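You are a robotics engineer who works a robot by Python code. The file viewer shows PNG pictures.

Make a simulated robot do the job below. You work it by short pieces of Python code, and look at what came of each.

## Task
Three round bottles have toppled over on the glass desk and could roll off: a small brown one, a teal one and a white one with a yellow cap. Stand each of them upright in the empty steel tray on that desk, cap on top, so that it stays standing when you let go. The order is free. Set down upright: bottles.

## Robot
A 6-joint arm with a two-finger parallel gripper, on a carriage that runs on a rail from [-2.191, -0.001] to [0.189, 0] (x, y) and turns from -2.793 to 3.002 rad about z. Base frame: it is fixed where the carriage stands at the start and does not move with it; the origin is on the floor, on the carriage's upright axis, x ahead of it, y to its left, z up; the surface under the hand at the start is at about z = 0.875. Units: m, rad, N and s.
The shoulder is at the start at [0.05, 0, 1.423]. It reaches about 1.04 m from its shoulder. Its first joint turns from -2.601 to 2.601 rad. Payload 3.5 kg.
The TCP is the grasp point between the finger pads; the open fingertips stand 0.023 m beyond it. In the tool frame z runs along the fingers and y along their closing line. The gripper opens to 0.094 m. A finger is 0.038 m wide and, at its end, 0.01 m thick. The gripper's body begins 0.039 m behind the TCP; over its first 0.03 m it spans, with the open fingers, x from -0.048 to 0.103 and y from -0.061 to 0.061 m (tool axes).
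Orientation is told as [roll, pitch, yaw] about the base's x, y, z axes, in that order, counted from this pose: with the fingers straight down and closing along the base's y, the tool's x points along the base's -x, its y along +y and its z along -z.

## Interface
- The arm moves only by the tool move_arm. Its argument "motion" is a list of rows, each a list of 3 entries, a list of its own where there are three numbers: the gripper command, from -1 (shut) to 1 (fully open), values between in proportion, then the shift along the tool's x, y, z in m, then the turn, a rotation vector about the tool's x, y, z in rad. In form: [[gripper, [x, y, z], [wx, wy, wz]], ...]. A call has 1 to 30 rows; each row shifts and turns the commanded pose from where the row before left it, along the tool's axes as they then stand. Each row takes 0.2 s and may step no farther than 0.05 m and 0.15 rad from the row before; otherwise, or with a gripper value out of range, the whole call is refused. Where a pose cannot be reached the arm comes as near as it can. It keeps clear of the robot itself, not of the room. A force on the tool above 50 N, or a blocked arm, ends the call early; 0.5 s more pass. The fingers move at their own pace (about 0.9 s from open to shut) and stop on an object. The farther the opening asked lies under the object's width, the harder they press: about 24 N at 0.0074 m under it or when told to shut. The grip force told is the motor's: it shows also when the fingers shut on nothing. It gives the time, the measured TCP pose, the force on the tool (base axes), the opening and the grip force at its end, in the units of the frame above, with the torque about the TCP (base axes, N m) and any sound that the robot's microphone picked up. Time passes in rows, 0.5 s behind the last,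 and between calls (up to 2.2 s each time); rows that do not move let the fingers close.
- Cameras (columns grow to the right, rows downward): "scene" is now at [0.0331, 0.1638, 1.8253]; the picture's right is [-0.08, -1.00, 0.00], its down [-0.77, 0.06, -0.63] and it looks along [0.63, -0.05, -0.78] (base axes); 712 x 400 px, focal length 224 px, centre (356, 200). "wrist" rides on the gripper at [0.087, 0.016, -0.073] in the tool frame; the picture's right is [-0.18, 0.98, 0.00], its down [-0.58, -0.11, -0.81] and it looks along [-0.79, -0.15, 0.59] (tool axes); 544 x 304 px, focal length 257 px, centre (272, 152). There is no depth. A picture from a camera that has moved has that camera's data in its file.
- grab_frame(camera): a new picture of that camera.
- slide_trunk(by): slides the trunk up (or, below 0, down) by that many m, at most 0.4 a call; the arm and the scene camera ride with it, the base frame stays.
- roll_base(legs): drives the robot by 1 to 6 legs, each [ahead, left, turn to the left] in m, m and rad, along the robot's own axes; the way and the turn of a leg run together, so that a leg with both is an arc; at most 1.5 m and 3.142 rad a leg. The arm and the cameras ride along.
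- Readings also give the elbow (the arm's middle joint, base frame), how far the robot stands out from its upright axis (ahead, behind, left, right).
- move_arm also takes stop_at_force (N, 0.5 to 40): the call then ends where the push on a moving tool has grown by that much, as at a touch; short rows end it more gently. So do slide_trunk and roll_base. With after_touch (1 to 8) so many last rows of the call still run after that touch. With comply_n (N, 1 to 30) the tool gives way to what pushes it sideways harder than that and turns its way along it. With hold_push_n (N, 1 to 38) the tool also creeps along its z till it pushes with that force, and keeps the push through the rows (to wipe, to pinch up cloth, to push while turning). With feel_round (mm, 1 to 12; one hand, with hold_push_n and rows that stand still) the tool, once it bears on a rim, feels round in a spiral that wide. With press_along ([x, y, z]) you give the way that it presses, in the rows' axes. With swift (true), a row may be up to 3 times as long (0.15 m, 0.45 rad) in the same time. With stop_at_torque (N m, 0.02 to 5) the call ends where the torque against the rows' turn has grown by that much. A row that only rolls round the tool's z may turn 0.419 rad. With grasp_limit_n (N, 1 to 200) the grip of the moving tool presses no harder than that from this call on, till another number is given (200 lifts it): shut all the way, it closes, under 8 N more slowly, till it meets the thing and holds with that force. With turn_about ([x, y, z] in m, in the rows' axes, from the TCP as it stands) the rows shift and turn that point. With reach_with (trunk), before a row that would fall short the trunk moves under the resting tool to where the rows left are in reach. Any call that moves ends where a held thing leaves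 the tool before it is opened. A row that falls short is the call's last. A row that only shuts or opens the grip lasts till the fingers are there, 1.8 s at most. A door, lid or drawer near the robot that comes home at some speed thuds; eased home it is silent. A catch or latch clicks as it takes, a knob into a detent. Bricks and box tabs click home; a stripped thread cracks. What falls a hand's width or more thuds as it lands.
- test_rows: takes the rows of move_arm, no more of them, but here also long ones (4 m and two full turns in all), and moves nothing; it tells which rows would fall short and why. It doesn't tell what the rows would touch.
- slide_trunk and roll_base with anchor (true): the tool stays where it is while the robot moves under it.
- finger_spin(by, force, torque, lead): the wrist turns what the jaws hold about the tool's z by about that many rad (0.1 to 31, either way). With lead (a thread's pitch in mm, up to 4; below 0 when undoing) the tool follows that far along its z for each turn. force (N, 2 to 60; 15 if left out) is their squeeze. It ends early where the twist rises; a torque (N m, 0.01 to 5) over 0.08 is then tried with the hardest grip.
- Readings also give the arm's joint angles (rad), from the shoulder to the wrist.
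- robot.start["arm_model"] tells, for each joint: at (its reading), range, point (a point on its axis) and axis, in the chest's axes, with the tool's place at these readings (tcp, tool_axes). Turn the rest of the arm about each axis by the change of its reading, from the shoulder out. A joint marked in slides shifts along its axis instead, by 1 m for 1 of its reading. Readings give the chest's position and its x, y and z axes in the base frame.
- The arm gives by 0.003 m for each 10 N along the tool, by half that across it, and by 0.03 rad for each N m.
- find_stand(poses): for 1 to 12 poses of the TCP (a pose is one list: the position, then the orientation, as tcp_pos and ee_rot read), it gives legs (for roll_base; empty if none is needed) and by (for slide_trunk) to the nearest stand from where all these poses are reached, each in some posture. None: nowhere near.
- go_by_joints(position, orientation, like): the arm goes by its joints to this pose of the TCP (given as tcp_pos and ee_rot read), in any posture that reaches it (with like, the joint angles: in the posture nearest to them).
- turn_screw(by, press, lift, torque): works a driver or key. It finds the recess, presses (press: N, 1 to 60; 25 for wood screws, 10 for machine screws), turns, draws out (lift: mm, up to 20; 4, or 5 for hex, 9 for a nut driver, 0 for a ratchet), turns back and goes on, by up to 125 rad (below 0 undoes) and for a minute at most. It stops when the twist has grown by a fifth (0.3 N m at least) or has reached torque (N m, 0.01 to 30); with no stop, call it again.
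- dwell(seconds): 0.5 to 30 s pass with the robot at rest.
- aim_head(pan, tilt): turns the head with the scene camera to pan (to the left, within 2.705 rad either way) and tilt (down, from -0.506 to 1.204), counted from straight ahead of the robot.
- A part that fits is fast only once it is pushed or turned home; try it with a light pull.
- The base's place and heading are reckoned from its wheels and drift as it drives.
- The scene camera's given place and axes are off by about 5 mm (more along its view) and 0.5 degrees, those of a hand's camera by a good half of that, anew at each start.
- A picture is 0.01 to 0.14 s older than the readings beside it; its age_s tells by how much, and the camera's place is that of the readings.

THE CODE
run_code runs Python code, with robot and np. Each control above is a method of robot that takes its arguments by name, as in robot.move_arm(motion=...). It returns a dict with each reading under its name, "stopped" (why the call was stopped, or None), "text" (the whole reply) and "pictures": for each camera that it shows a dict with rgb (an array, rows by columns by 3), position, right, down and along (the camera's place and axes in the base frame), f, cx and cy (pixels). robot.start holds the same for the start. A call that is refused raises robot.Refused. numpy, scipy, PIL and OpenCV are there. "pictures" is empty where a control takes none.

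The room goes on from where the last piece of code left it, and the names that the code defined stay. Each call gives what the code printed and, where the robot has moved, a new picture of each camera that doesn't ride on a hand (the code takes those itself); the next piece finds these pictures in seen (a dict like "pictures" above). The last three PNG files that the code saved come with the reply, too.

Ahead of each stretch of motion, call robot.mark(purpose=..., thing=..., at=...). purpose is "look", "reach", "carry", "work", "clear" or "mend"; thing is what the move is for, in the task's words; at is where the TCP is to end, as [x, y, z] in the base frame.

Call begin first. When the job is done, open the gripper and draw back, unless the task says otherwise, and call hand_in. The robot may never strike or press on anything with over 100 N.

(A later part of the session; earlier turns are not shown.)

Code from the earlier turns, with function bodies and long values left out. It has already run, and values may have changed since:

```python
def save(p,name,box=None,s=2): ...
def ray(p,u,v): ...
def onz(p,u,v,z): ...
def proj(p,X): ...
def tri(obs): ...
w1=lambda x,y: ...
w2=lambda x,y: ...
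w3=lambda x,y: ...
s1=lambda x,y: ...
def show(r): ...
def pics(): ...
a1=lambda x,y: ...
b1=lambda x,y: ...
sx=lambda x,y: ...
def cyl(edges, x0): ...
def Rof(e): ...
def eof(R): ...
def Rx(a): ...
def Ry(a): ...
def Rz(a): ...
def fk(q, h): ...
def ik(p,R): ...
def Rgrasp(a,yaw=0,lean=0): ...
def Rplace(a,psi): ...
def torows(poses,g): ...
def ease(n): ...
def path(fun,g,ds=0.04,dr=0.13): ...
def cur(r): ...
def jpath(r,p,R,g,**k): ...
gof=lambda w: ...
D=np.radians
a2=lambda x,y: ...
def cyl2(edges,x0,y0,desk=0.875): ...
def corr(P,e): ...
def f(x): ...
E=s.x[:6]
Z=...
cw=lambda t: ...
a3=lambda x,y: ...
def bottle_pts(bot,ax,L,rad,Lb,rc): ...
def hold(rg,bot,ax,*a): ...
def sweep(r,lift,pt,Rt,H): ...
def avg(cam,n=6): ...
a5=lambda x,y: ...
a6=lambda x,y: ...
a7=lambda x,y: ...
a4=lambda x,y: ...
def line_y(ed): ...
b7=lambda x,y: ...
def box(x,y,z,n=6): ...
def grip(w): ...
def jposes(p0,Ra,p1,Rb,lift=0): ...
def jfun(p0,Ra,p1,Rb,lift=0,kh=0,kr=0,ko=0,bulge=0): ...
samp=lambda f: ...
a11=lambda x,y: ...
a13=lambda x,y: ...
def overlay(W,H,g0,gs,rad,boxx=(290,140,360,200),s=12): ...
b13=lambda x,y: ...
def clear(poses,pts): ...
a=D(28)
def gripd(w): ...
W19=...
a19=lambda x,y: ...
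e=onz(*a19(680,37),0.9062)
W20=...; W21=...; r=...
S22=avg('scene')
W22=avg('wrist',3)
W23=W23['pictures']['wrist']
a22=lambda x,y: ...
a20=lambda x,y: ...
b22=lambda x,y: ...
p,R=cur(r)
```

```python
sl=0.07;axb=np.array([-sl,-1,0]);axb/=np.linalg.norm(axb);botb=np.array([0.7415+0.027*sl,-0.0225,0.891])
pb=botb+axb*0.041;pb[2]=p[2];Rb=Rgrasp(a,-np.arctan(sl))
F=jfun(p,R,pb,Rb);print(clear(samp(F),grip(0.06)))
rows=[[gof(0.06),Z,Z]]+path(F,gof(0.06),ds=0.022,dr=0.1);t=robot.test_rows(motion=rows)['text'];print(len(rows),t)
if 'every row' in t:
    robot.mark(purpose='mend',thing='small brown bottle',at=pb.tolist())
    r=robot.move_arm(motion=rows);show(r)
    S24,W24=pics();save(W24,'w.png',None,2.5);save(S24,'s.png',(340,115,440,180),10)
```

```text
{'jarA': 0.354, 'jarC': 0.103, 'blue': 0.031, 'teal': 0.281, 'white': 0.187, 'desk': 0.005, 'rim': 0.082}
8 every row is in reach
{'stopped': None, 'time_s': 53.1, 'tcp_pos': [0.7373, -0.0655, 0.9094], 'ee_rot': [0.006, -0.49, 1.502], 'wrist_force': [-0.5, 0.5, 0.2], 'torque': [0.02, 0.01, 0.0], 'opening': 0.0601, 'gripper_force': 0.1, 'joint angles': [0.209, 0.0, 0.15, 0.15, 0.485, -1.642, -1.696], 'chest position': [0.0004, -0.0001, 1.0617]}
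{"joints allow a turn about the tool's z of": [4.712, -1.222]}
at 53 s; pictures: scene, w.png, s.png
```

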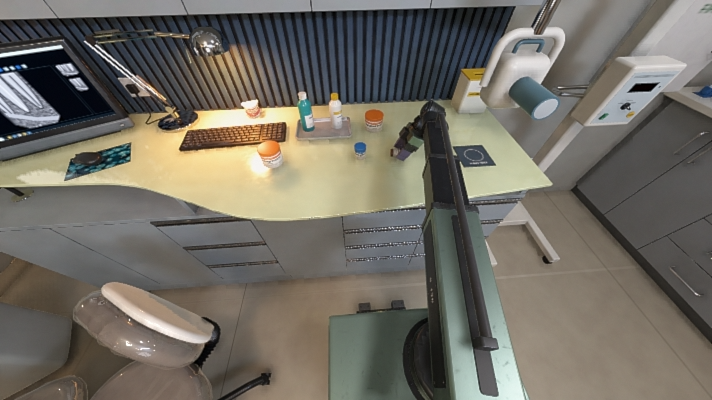

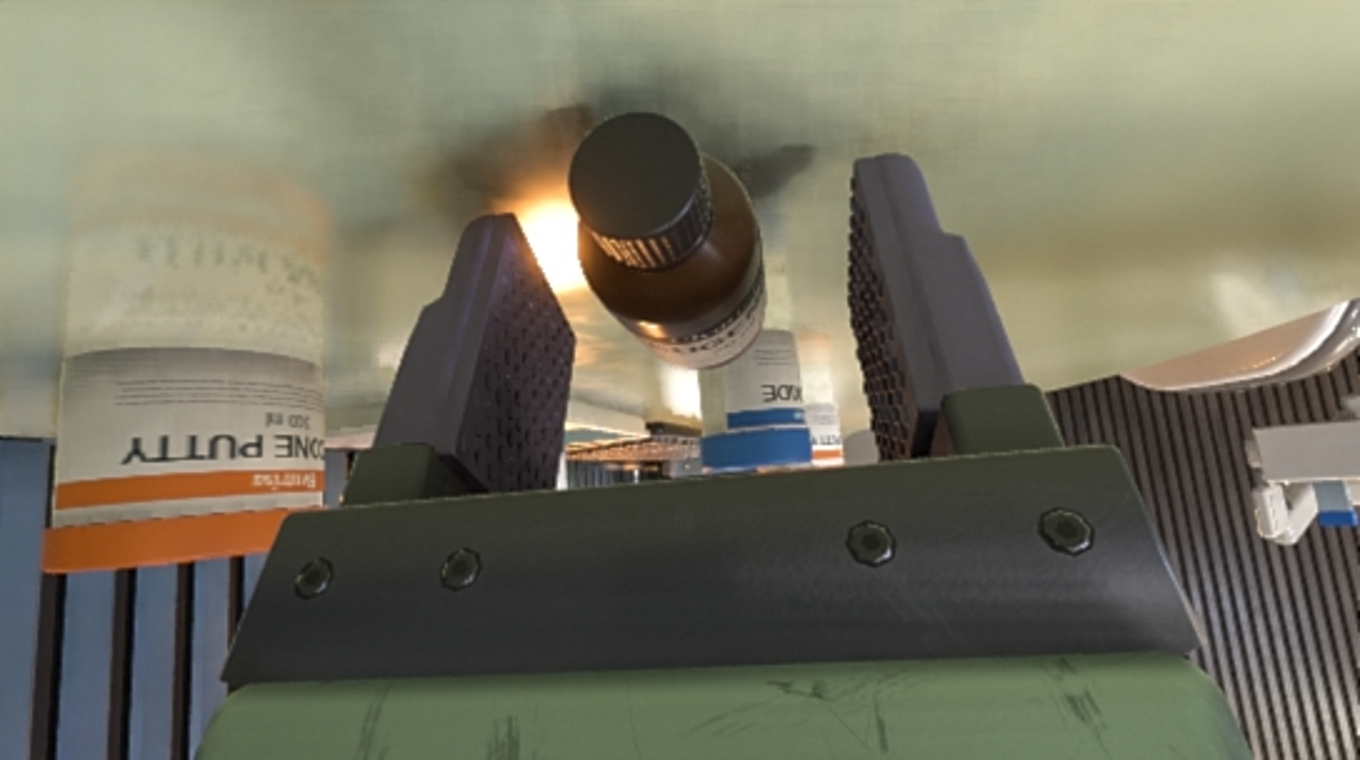

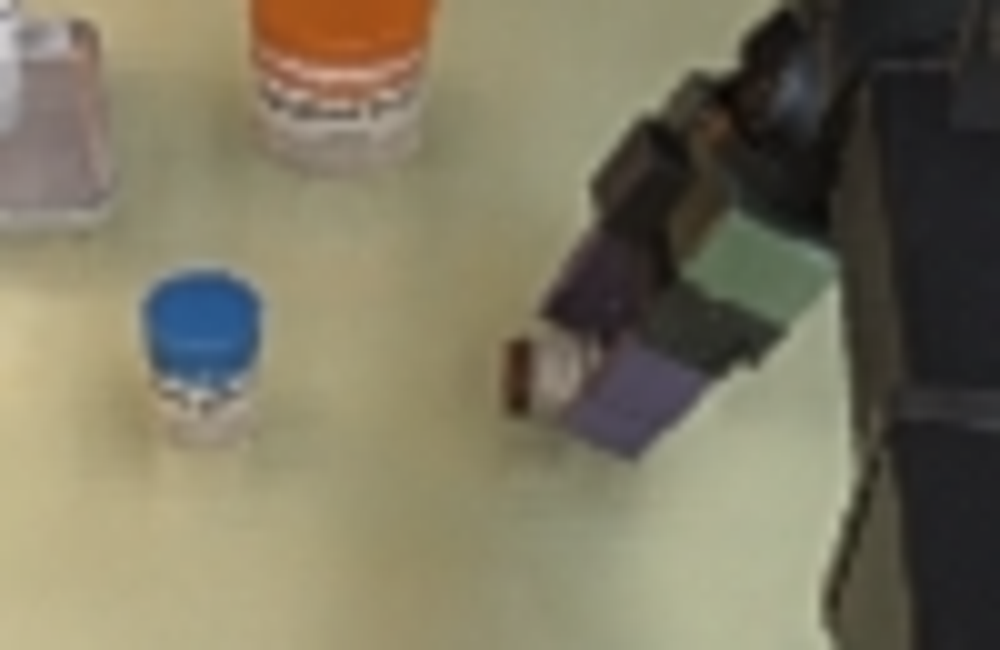

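```python
a24=lambda x,y:cw((W24,x/2.5,y/2.5));b24=lambda x,y:(S24,340+x/10,115+y/10)
print('cap',onz(*a24(636,175),0.891),'bottom edge',onz(*a24(698,369),0.9062),onz(*b24(503,378),0.891)+[0.0187,0.0101,0])
robot.mark(purpose='reach',thing='small brown bottle',at=r['tcp_pos'])
r=robot.move_arm(motion=[[-1,Z,Z]]);show(r);rg=r
S25,W25=pics();save(W25,'w0.png',None,2.5)
p,R=cur(rg);rad=rg['opening']/2+0.0004
ax=np.cross(R[:,1],[0,0,1]);ax/=np.linalg.norm(ax);ax*=-np.sign(ax[1])
dn=np.cross(ax,R[:,1]);dn*=-np.sign(dn[2]);c0=p+dn*(0.8757+rad-p[2])/dn[2]
H=hold(rg,c0-ax*0.044,ax,0.074,rad,0.046,0.01);print(H['bot'],H['ax'])
a=np.arctan2(-H['ax'][2],H['ax'][0]);Rt=Rplace(a,D(-3));pt=np.array([0.916,0.251,0.878])-Rt@H['bot']
for lift in (0.09,0.1):
  for k in [(0,0,0),(0.3,-0.3,-0.3),(-0.2,0,0.2),(0.2,-0.6,0)]:
    F=jfun(p,R,pt,Rt,lift,*k);print(lift,k,'bottle',clear(samp(F),H['pts']),'\n    hand',clear(samp(F),grip(0.03)))
if 0.026<r['opening']<0.035:
    robot.mark(purpose='carry',thing='small brown bottle',at=pt.tolist())
    r=robot.slide_trunk(by=0.09);show(r)
S26,W26=pics();save(W26,'w.png',None,2.5);save(S26,'s.png',(270,80,450,200),7)
```

```text
cap [ 0.7377 -0.0979  0.891 ] bottom edge [ 0.7457 -0.0231  0.9062] [ 0.7442 -0.0187  0.891 ]
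{'stopped': None, 'time_s': 54.3, 'tcp_pos': [0.7389, -0.0645, 0.9099], 'ee_rot': [0.006, -0.49, 1.502], 'wrist_force': [0.5, 1.2, 0.1], 'torque': [-0.02, -0.02, -0.01], 'opening': 0.03, 'gripper_force': 23.8, 'joint angles': [0.209, 0.0, 0.15, 0.15, 0.485, -1.642, -1.695], 'chest position': [0.0004, -0.0, 1.0617]}
{'mean force': [0.05, -0.29, 0.02], "joints allow a turn about the tool's z of": [4.712, -1.222]}
[-0.03   -0.      0.0373] [ 0.8823  0.     -0.4706]
0.09 (0, 0, 0) bottle {'jarA': 0.222, 'jarC': 0.052, 'blue': 0.064, 'teal': 0.039, 'white': 0.018, 'desk': 0.062, 'rim': 0.069} 
    hand {'jarA': 0.16, 'jarC': 0.055, 'blue': 0.066, 'teal': 0.037, 'white': 0.027, 'desk': 0.08, 'rim': 0.091}
0.09 (0.3, -0.3, -0.3) bottle {'jarA': 0.222, 'jarC': 0.079, 'blue': 0.024, 'teal': 0.039, 'white': 0.029, 'desk': 0.062, 'rim': 0.053} 
    hand {'jarA': 0.16, 'jarC': 0.076, 'blue': 0.032, 'teal': 0.037, 'white': 0.032, 'desk': 0.08, 'rim': 0.079}
0.09 (-0.2, 0, 0.2) bottle {'jarA': 0.222, 'jarC': 0.035, 'blue': 0.093, 'teal': 0.039, 'white': 0.014, 'desk': 0.062, 'rim': 0.086} 
    hand {'jarA': 0.16, 'jarC': 0.054, 'blue': 0.08, 'teal': 0.037, 'white': 0.026, 'desk': 0.08, 'rim': 0.107}
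0.09 (0.2, -0.6, 0) bottle {'jarA': 0.222, 'jarC': 0.064, 'blue': 0.046, 'teal': 0.039, 'white': 0.024, 'desk': 0.062, 'rim': 0.061} 
    hand {'jarA': 0.16, 'jarC': 0.063, 'blue': 0.055, 'teal': 0.037, 'white': 0.031, 'desk': 0.08, 'rim': 0.083}
0.1 (0, 0, 0) bottle {'jarA': 0.226, 'jarC': 0.057, 'blue': 0.068, 'teal': 0.039, 'white': 0.02, 'desk': 0.072, 'rim': 0.078} 
    hand {'jarA': 0.167, 'jarC': 0.063, 'blue': 0.075, 'teal': 0.04, 'white': 0.033, 'desk': 0.09, 'rim': 0.101}
0.1 (0.3, -0.3, -0.3) bottle {'jarA': 0.226, 'jarC': 0.085, 'blue': 0.03, 'teal': 0.039, 'white': 0.031, 'desk': 0.072, 'rim': 0.062} 
    hand {'jarA': 0.167, 'jarC': 0.081, 'blue': 0.04, 'teal': 0.04, 'white': 0.036, 'desk': 0.09, 'rim': 0.089}
0.1 (-0.2, 0, 0.2) bottle {'jarA': 0.226, 'jarC': 0.04, 'blue': 0.096, 'teal': 0.039, 'white': 0.014, 'desk': 0.072, 'rim': 0.095} 
    hand {'jarA': 0.167, 'jarC': 0.063, 'blue': 0.089, 'teal': 0.04, 'white': 0.031, 'desk': 0.09, 'rim': 0.116}
0.1 (0.2, -0.6, 0) bottle {'jarA': 0.226, 'jarC': 0.07, 'blue': 0.051, 'teal': 0.039, 'white': 0.026, 'desk': 0.072, 'rim': 0.07} 
    hand {'jarA': 0.167, 'jarC': 0.07, 'blue': 0.06, 'teal': 0.04, 'white': 0.037, 'desk': 0.09, 'rim': 0.093}
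{'stopped': None, 'time_s': 55.9, 'tcp_pos': [0.7385, -0.0648, 0.9993], 'ee_rot': [0.006, -0.49, 1.502], 'wrist_force': [-0.3, 0.0, 0.0], 'torque': [-0.01, 0.0, 0.04], 'opening': 0.03, 'gripper_force': 23.9, 'joint angles': [0.209, 0.0, 0.15, 0.15, 0.485, -1.642, -1.695], 'chest position': [0.0002, -0.0003, 1.1496]}
at 56 s; pictures: scene, w0.png, w.png, s.png
```

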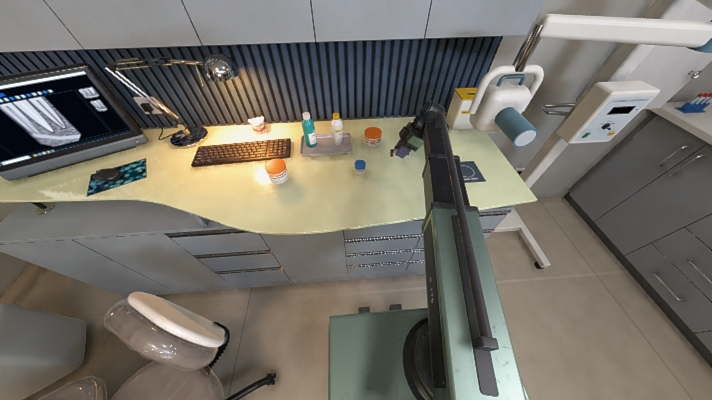

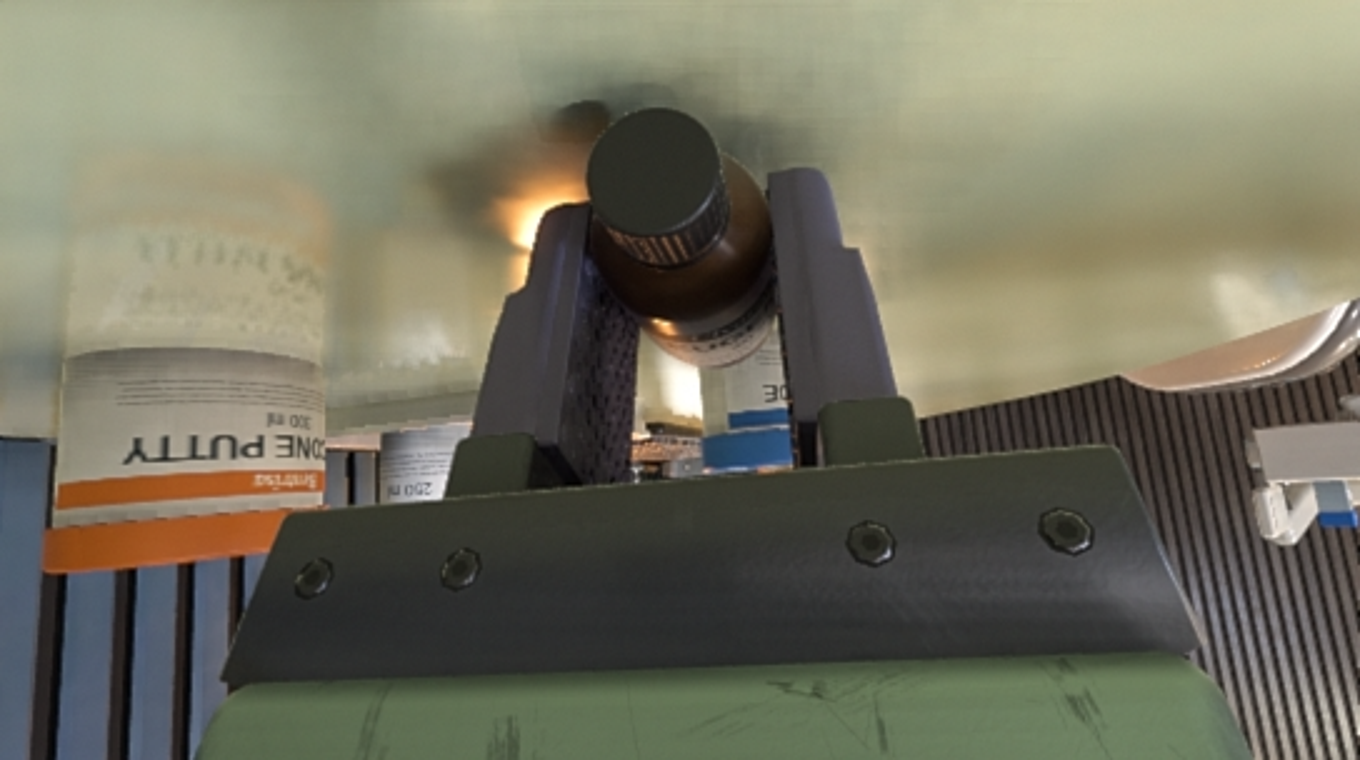

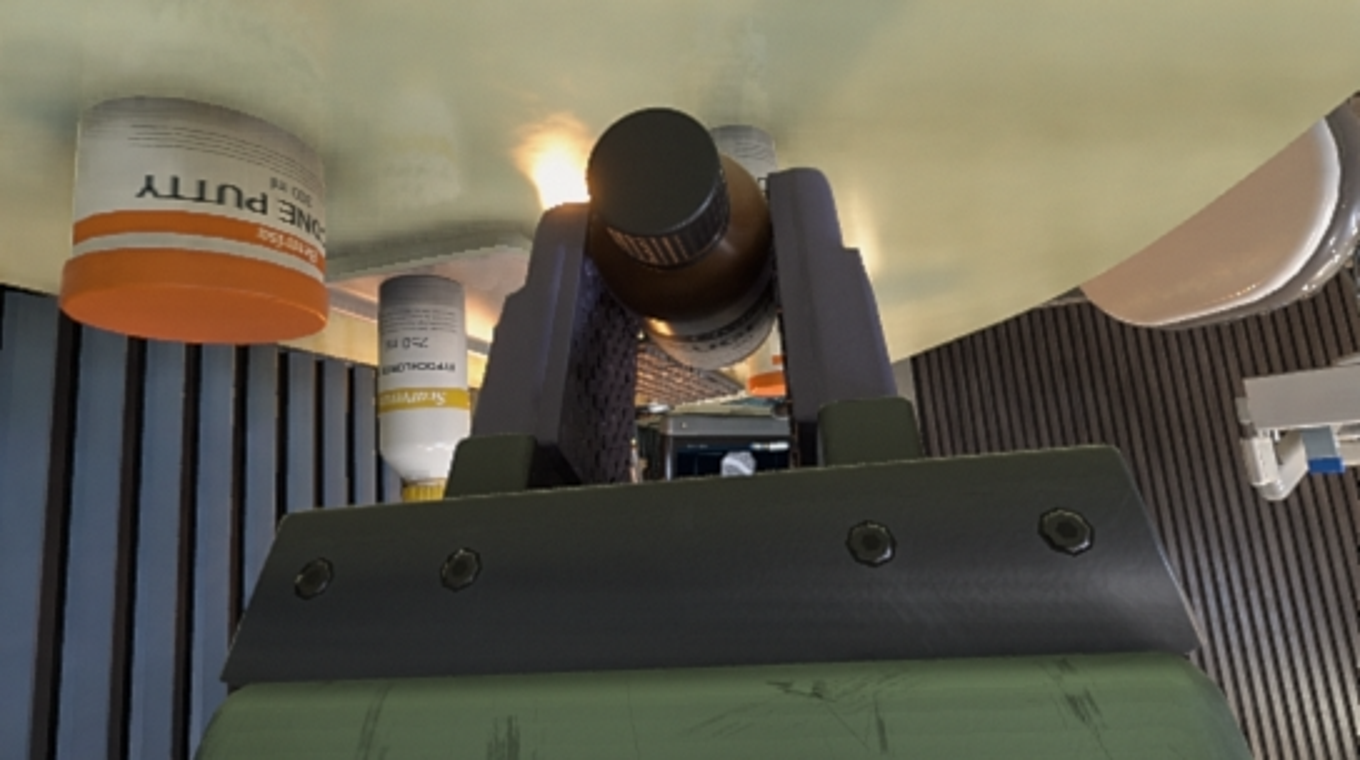

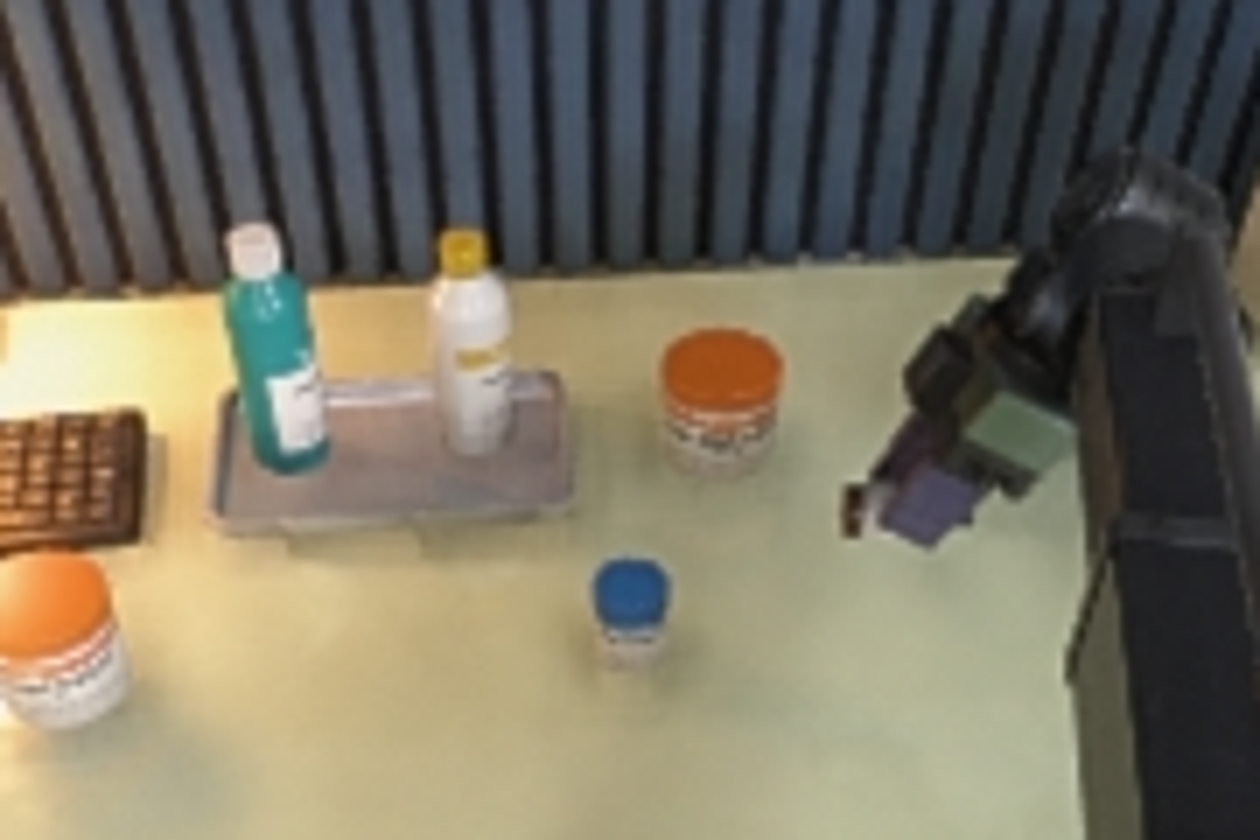

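```python
p,R=cur(r);pts=np.vstack([H['pts'],grip(0.03)]);best=None
for kh in (0.2,0.4,0.6):
  for kr in (-0.6,-1.0):
    for ko in (0,0.2,0.4):
      F=jfun(p,R,pt,Rt,0,kh,kr,ko);c=clear(samp(F),pts);m=min(c.values())
      if best is None or m>best[0]: best=(m,(kh,kr,ko),c)
print(best);F=jfun(p,R,pt,Rt,0,*best[1])
print('down',clear([(pt+[0,0,d],Rt) for d in np.linspace(0,.14,15)],np.vstack([H['pts'],gripd(0.048)])))
rows=path(F,-1,ds=0.042,dr=0.135);t=robot.test_rows(motion=rows)['text'];print(len(rows),t)
if 'every row' in t and best[0]>0.025:
    r=robot.move_arm(motion=rows);show(r)
    S27,W27=pics()
    p,R=cur(r);b=p+R@H['bot'];print('axis',R@H['ax'],'bottom',b)
    if r['stopped'] is None and r['opening']>0.027 and np.hypot(b[0]-0.916,b[1]-0.251)<0.006:
        r=robot.slide_trunk(by=float(0.892-b[2]));show(r)
        p,R=cur(r);print('axis',R@H['ax'],'bottom',p+R@H['bot'])
    S28,W28=pics()
    save(S28,'s.png',(250,50,430,170),7); save(W27,'w0.png',None,2);save(W28,'w.png',None,2.5)
```

```text
(0.032, (0.6, -0.6, 0.2), {'jarA': 0.159, 'jarC': 0.071, 'blue': 0.034, 'teal': 0.036, 'white': 0.032, 'desk': 0.061, 'rim': 0.054})
down {'jarA': 0.096, 'jarC': 0.145, 'blue': 0.074, 'teal': 0.02, 'white': 0.025, 'desk': 0.002, 'rim': 0.011}
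20 every row is in reach
{'stopped': None, 'time_s': 60.5, 'tcp_pos': [0.8984, 0.2519, 1.073], 'ee_rot': [0.007, 1.086, 3.091], 'wrist_force': [0.5, -0.1, -0.6], 'torque': [-0.02, -0.01, -0.02], 'opening': 0.03, 'gripper_force': 23.9, 'joint angles': [-0.358, 0.0, 0.171, 0.171, -0.653, -0.628, -2.388], 'chest position': [0.0003, -0.0003, 1.1496]}
{"joints allow a turn about the tool's z of": [5.411, -0.524]}
axis [-0.005   0.0036  1.    ] bottom [0.9174 0.2507 1.0291]
{'stopped': None, 'time_s': 62.6, 'tcp_pos': [0.8986, 0.2519, 0.9349], 'ee_rot': [0.006, 1.085, 3.091], 'wrist_force': [0.1, -0.1, -0.3], 'torque': [0.05, 0.05, -0.02], 'opening': 0.03, 'gripper_force': 24.2, 'joint angles': [-0.358, 0.0, 0.171, 0.171, -0.653, -0.628, -2.388], 'chest position': [-0.0008, -0.0006, 1.0141]}
axis [-0.0041  0.003   1.    ] bottom [0.9175 0.2507 0.891 ]
at 63 s; pictures: scene, s.png, w0.png, w.png
```

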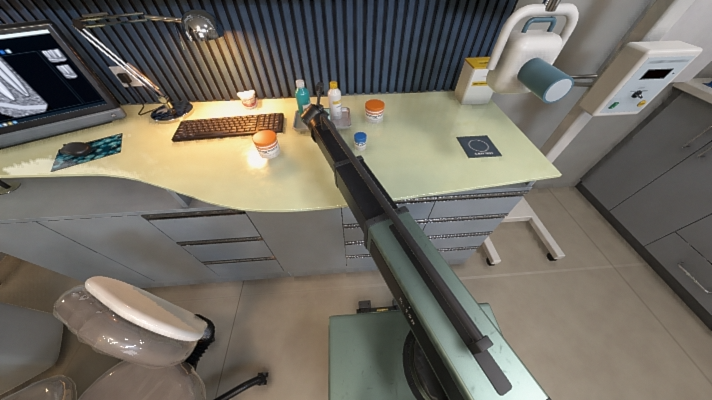

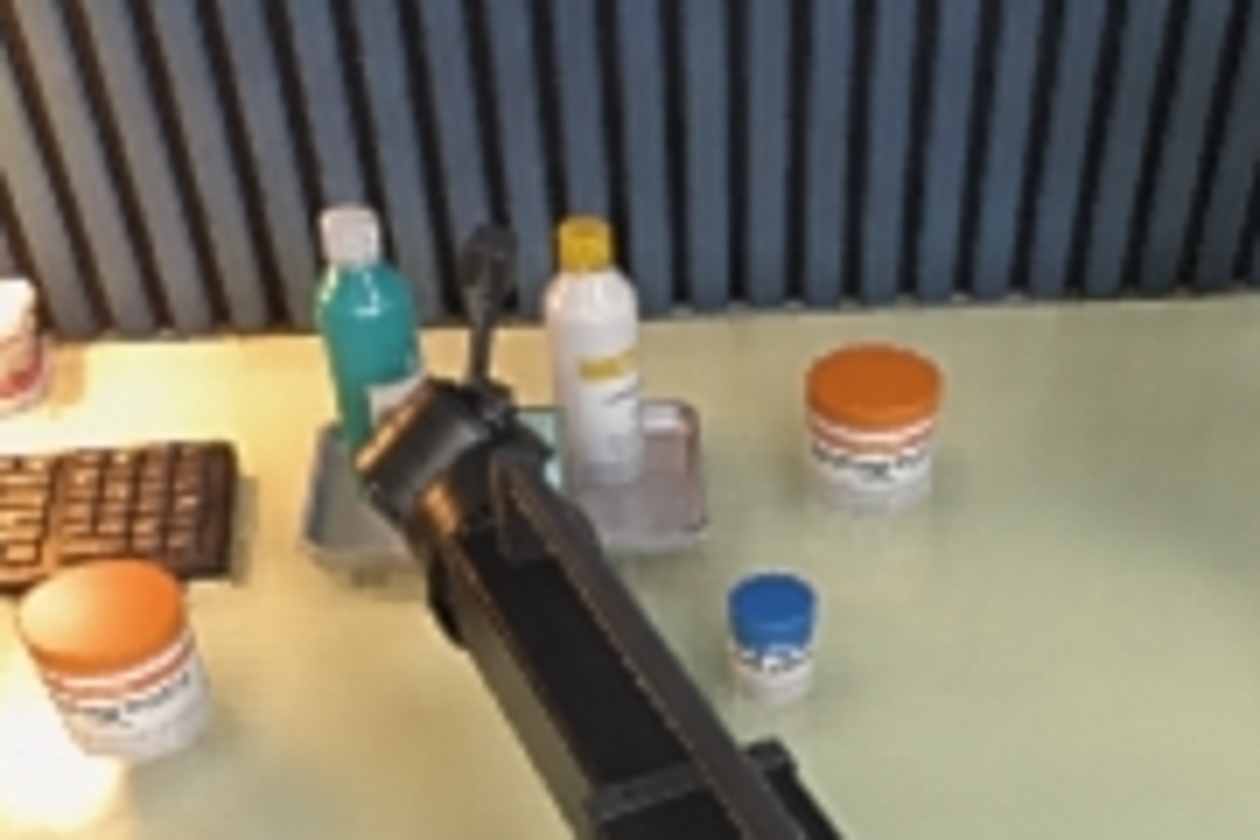

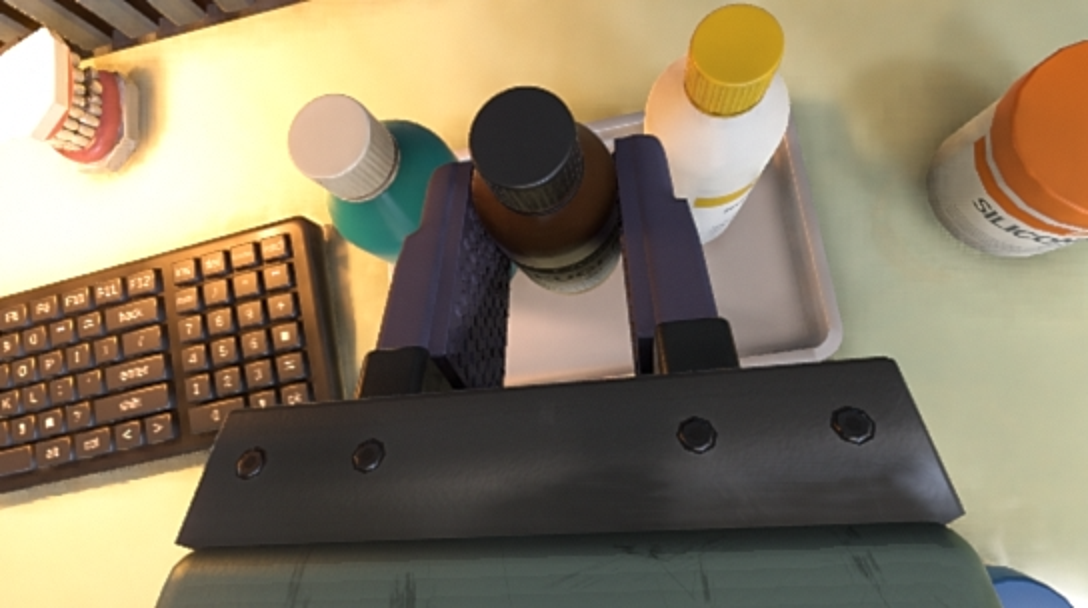

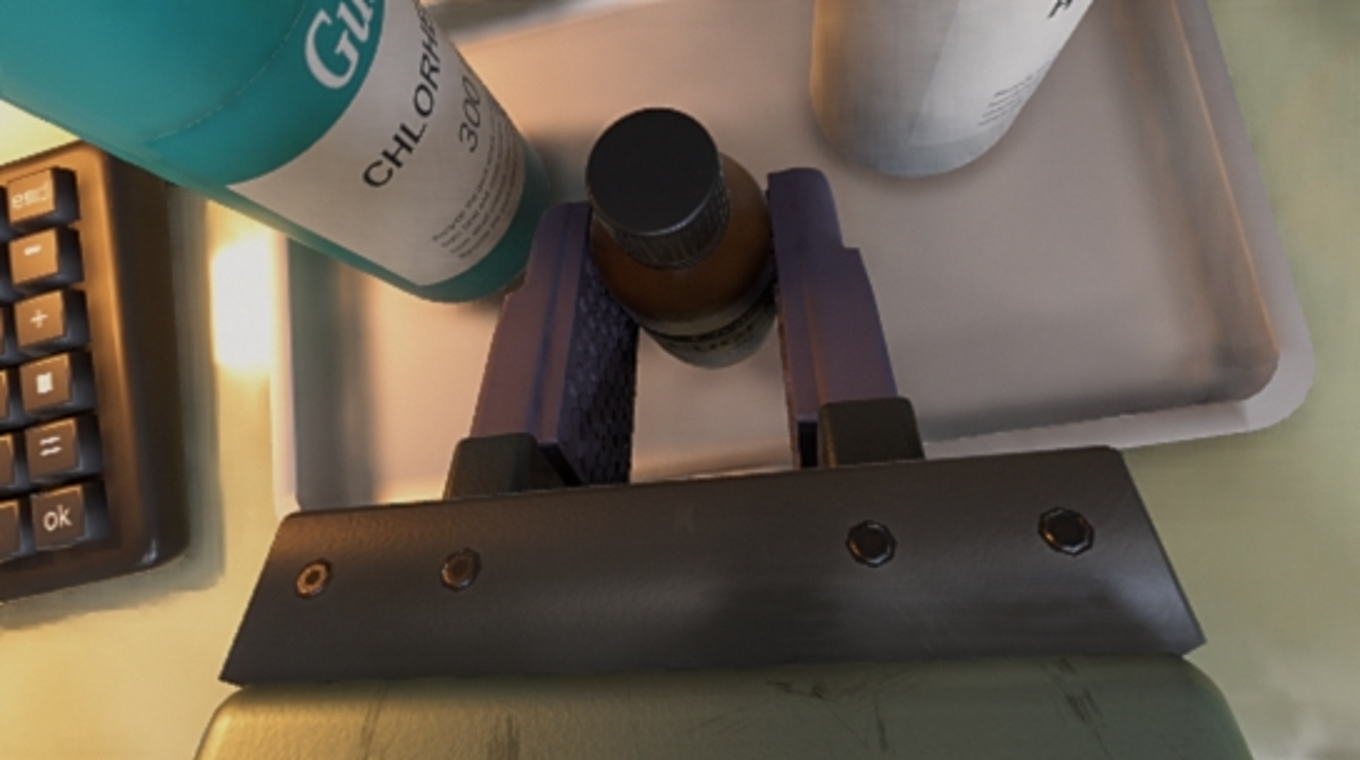

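```python
r=robot.slide_trunk(by=-0.02,stop_at_force=2.0);show(r)
p,R=cur(r);b=p+R@H['bot'];print('axis',R@H['ax'],'bottom',b)
S29,W29=pics();save(W29,'w.png',None,2.5)
```

```text
{'stopped': 'the force on the tool changed by as much as was asked; the commanded pose is now the measured one', 'time_s': 64.2, 'tcp_pos': [0.8967, 0.2517, 0.9231], 'ee_rot': [0.006, 1.085, 3.091], 'wrist_force': [0.9, 0.0, 0.8], 'torque': [0.0, 0.0, 0.0], 'opening': 0.03, 'gripper_force': 24.1, 'joint angles': [-0.358, 0.0, 0.171, 0.171, -0.653, -0.628, -2.388], 'chest position': [-0.0012, 0.0, 1.0032]}
axis [-0.0041  0.003   1.    ] bottom [0.9156 0.2505 0.8792]
at 64 s; pictures: scene, w.png
```

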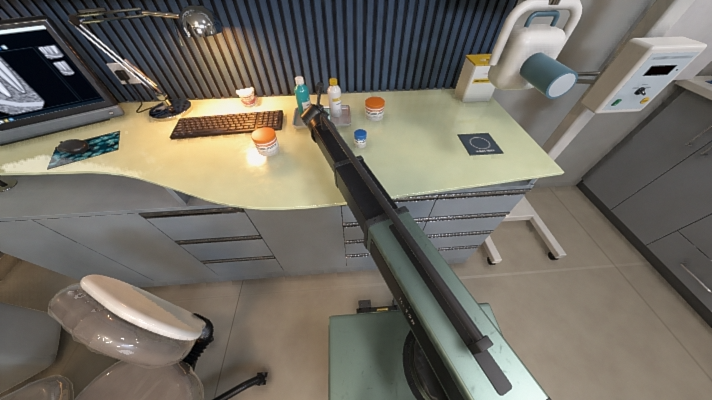

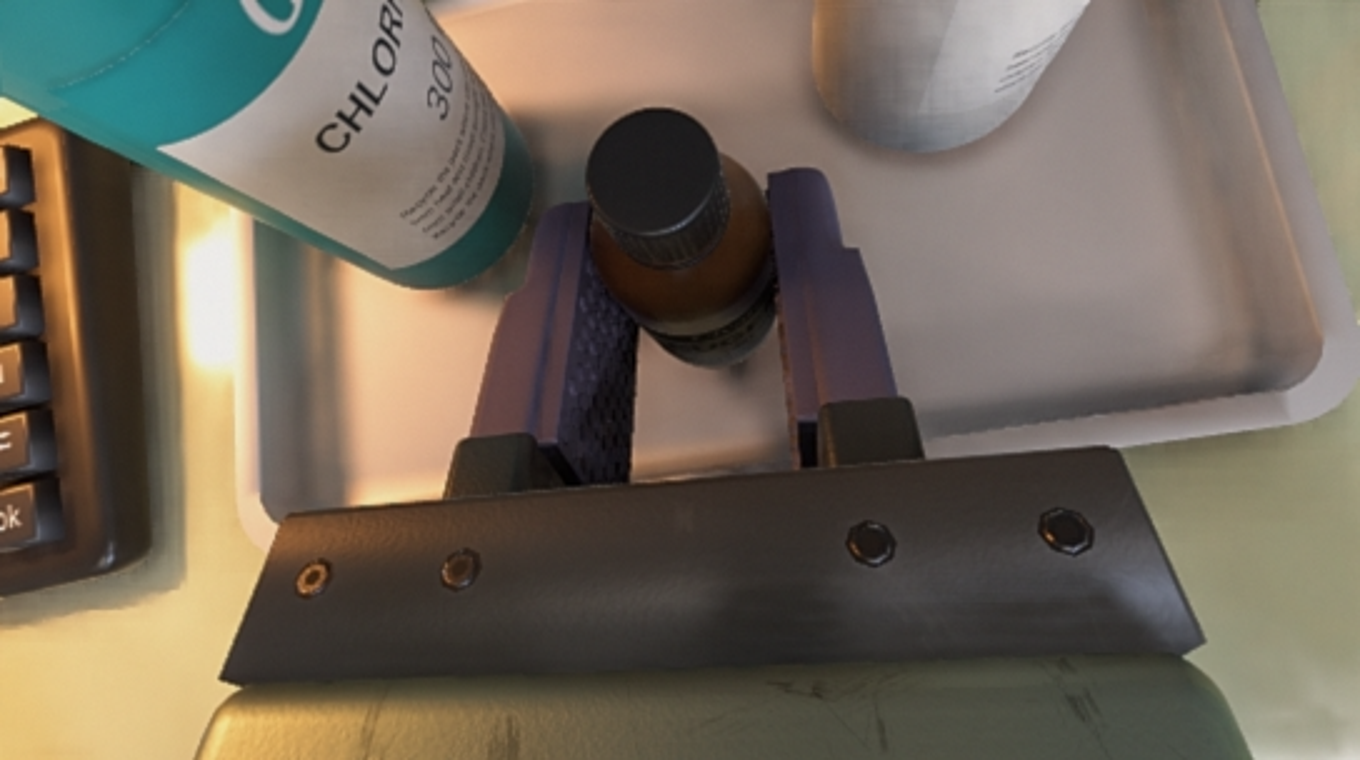

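```python
q,h=ik(p,R);qe=q.copy();qe[0]=0.22;qe[1]=0.55;pe,Re=fk(qe,h+0.12)
robot.mark(purpose='clear',thing='small brown bottle',at=pe.tolist())
r=robot.move_arm(motion=[[gof(0.05),Z,Z]]);show(r)
if r['opening']>0.046:
    r=robot.slide_trunk(by=0.12);show(r)
    S30,W30=pics();save(W30,'w.png',None,2.5)
    p,R=cur(r);F=jfun(p,R,pe,Re);c=clear(samp(F),grip(0.094));print(c)
    rows=path(F,1,ds=0.04);rows[0][0]=rows[1][0]=gof(0.05)
    t=robot.test_rows(motion=rows)['text'];print(t)
    if 'every row' in t:
        r=robot.move_arm(motion=rows);show(r)
S31=avg('scene');save(S31,'s.png',(250,80,410,190),8)
```

```text
{'stopped': None, 'time_s': 65.0, 'tcp_pos': [0.8967, 0.2517, 0.923], 'ee_rot': [0.006, 1.085, 3.091], 'wrist_force': [0.6, -0.8, 1.6], 'torque': [-0.01, -0.01, 0.0], 'opening': 0.0499, 'gripper_force': 0.0, 'joint angles': [-0.358, 0.0, 0.171, 0.171, -0.653, -0.628, -2.388], 'chest position': [-0.0011, 0.0, 1.0032]}
{'mean force': [0.07, 0.03, -0.24], "joints allow a turn about the tool's z of": [5.411, -0.524]}
{'stopped': None, 'time_s': 66.8, 'tcp_pos': [0.8976, 0.2529, 1.0426], 'ee_rot': [0.006, 1.085, 3.091], 'wrist_force': [0.1, -0.7, -0.7], 'torque': [0.01, -0.01, 0.02], 'opening': 0.0499, 'gripper_force': 0.2, 'joint angles': [-0.36, 0.0, 0.171, 0.171, -0.653, -0.63, -2.388], 'chest position': [0.0003, -0.0002, 1.1225]}
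{'jarA': 0.14, 'jarC': 0.128, 'blue': 0.08, 'teal': 0.007, 'white': 0.029, 'desk': 0.139, 'rim': 0.119}
every row is in reach
{'stopped': None, 'time_s': 69.2, 'tcp_pos': [0.7367, 0.0899, 1.0433], 'ee_rot': [0.011, 1.089, 2.961], 'wrist_force': [0.2, 0.1, -0.1], 'torque': [0.01, -0.01, 0.02], 'opening': 0.0939, 'gripper_force': 0.0, 'joint angles': [-0.218, 0.0, 0.075, 0.075, -0.654, -0.623, -2.391], 'chest position': [0.0003, -0.0002, 1.1224]}
{"joints allow a turn about the tool's z of": [5.236, -0.524]}
at 69 s; pictures: scene, w.png, s.png
```

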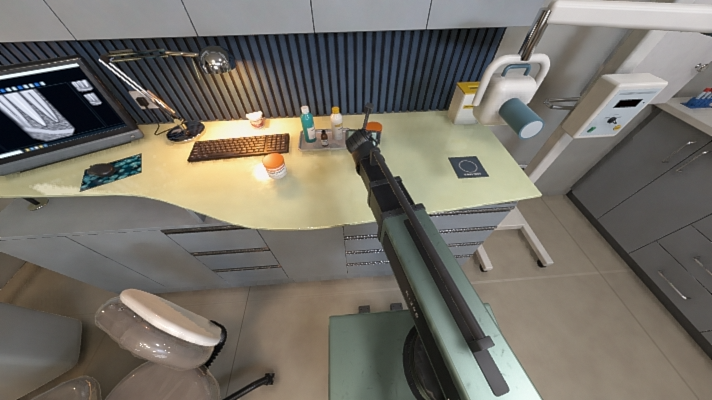

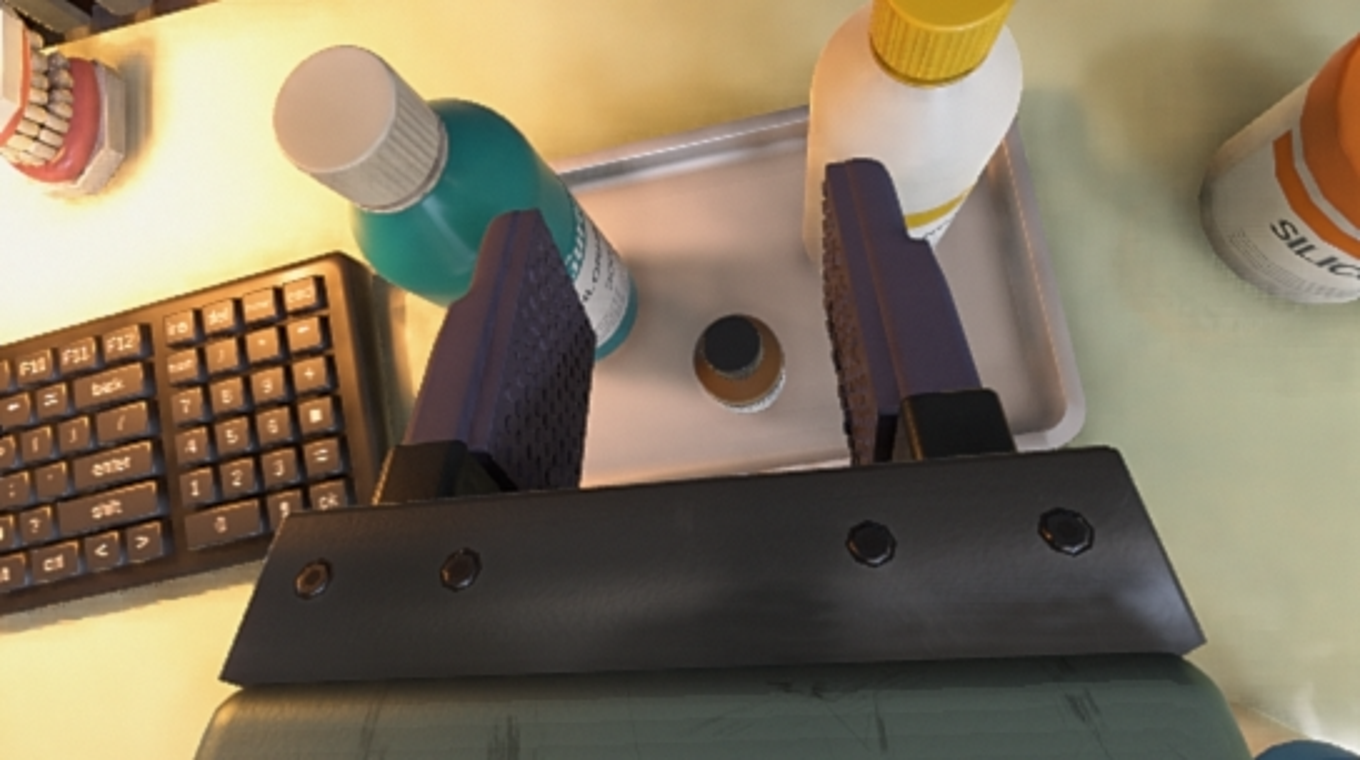

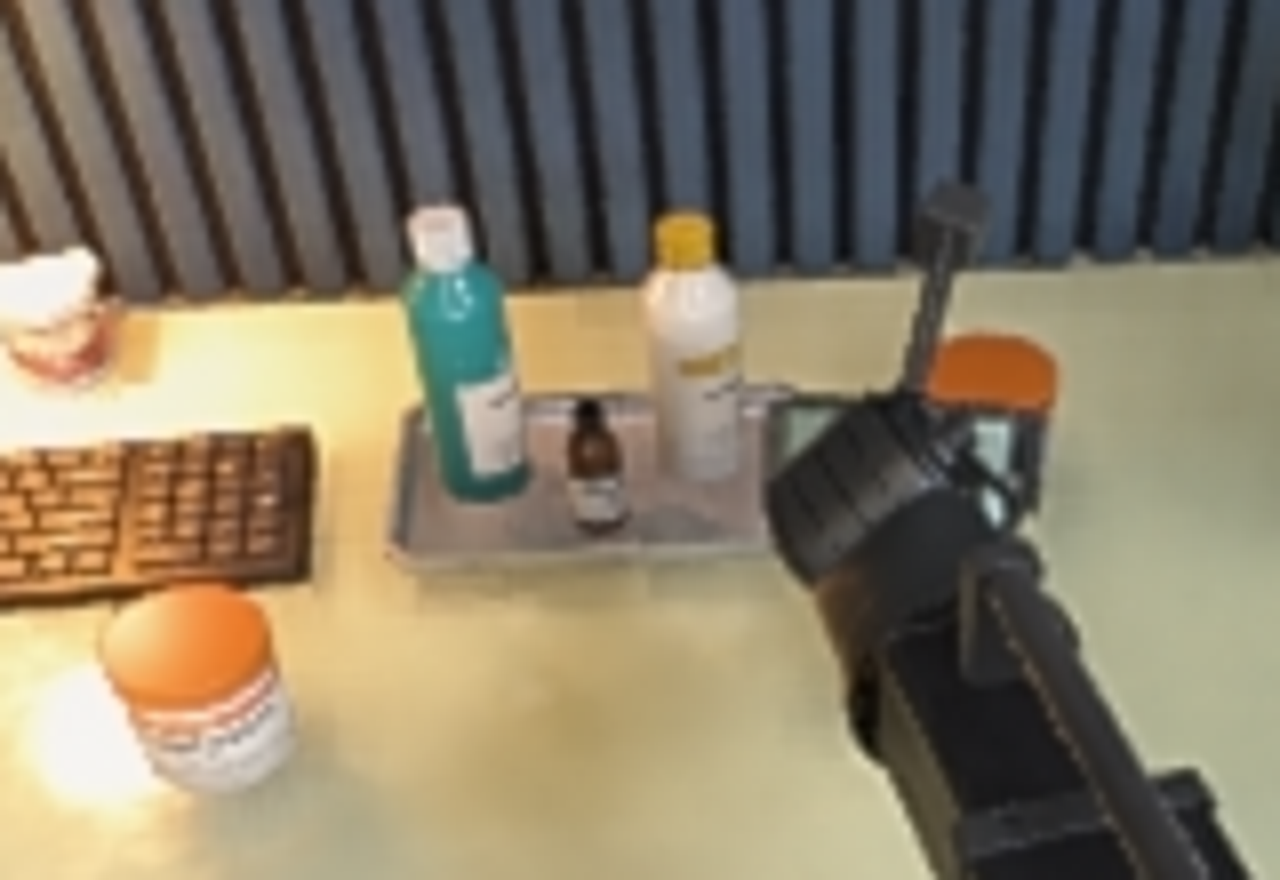

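```python
S32,W32=pics();save(W32,'w.png',None,2.5);save(S32,'s.png',(250,80,410,190),6)
c=corr(W32,E);print(proj(c,[0.745,0.1,0.93])*2.5,proj(c,[0.948,0.025,0.94])*2.5)
```

```text
[704.2932 396.6606] [ 741.1275 -155.1687]
at 69 s; pictures: w.png, s.png
```

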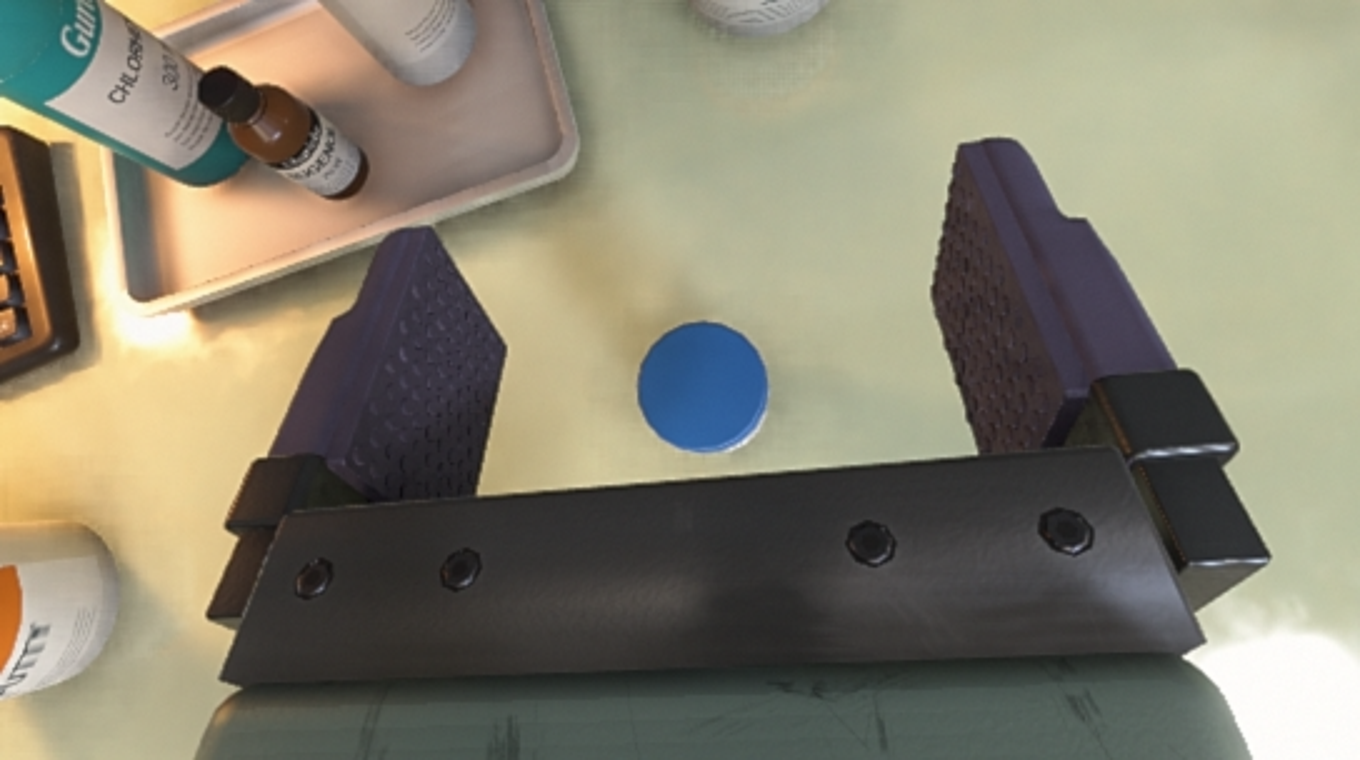

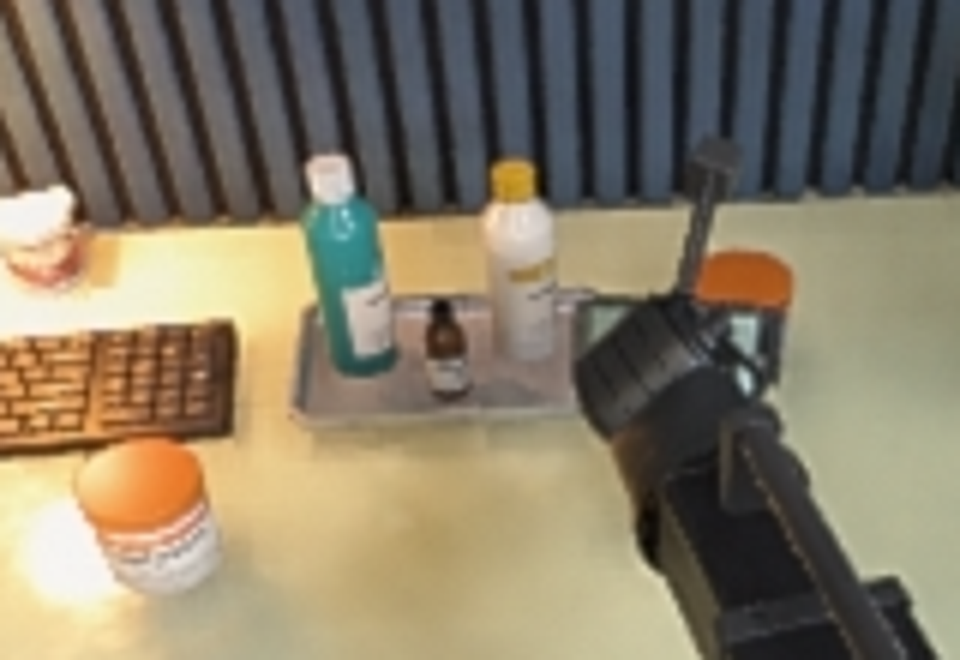

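Request:
hand_in()

```text
Handed in.
```

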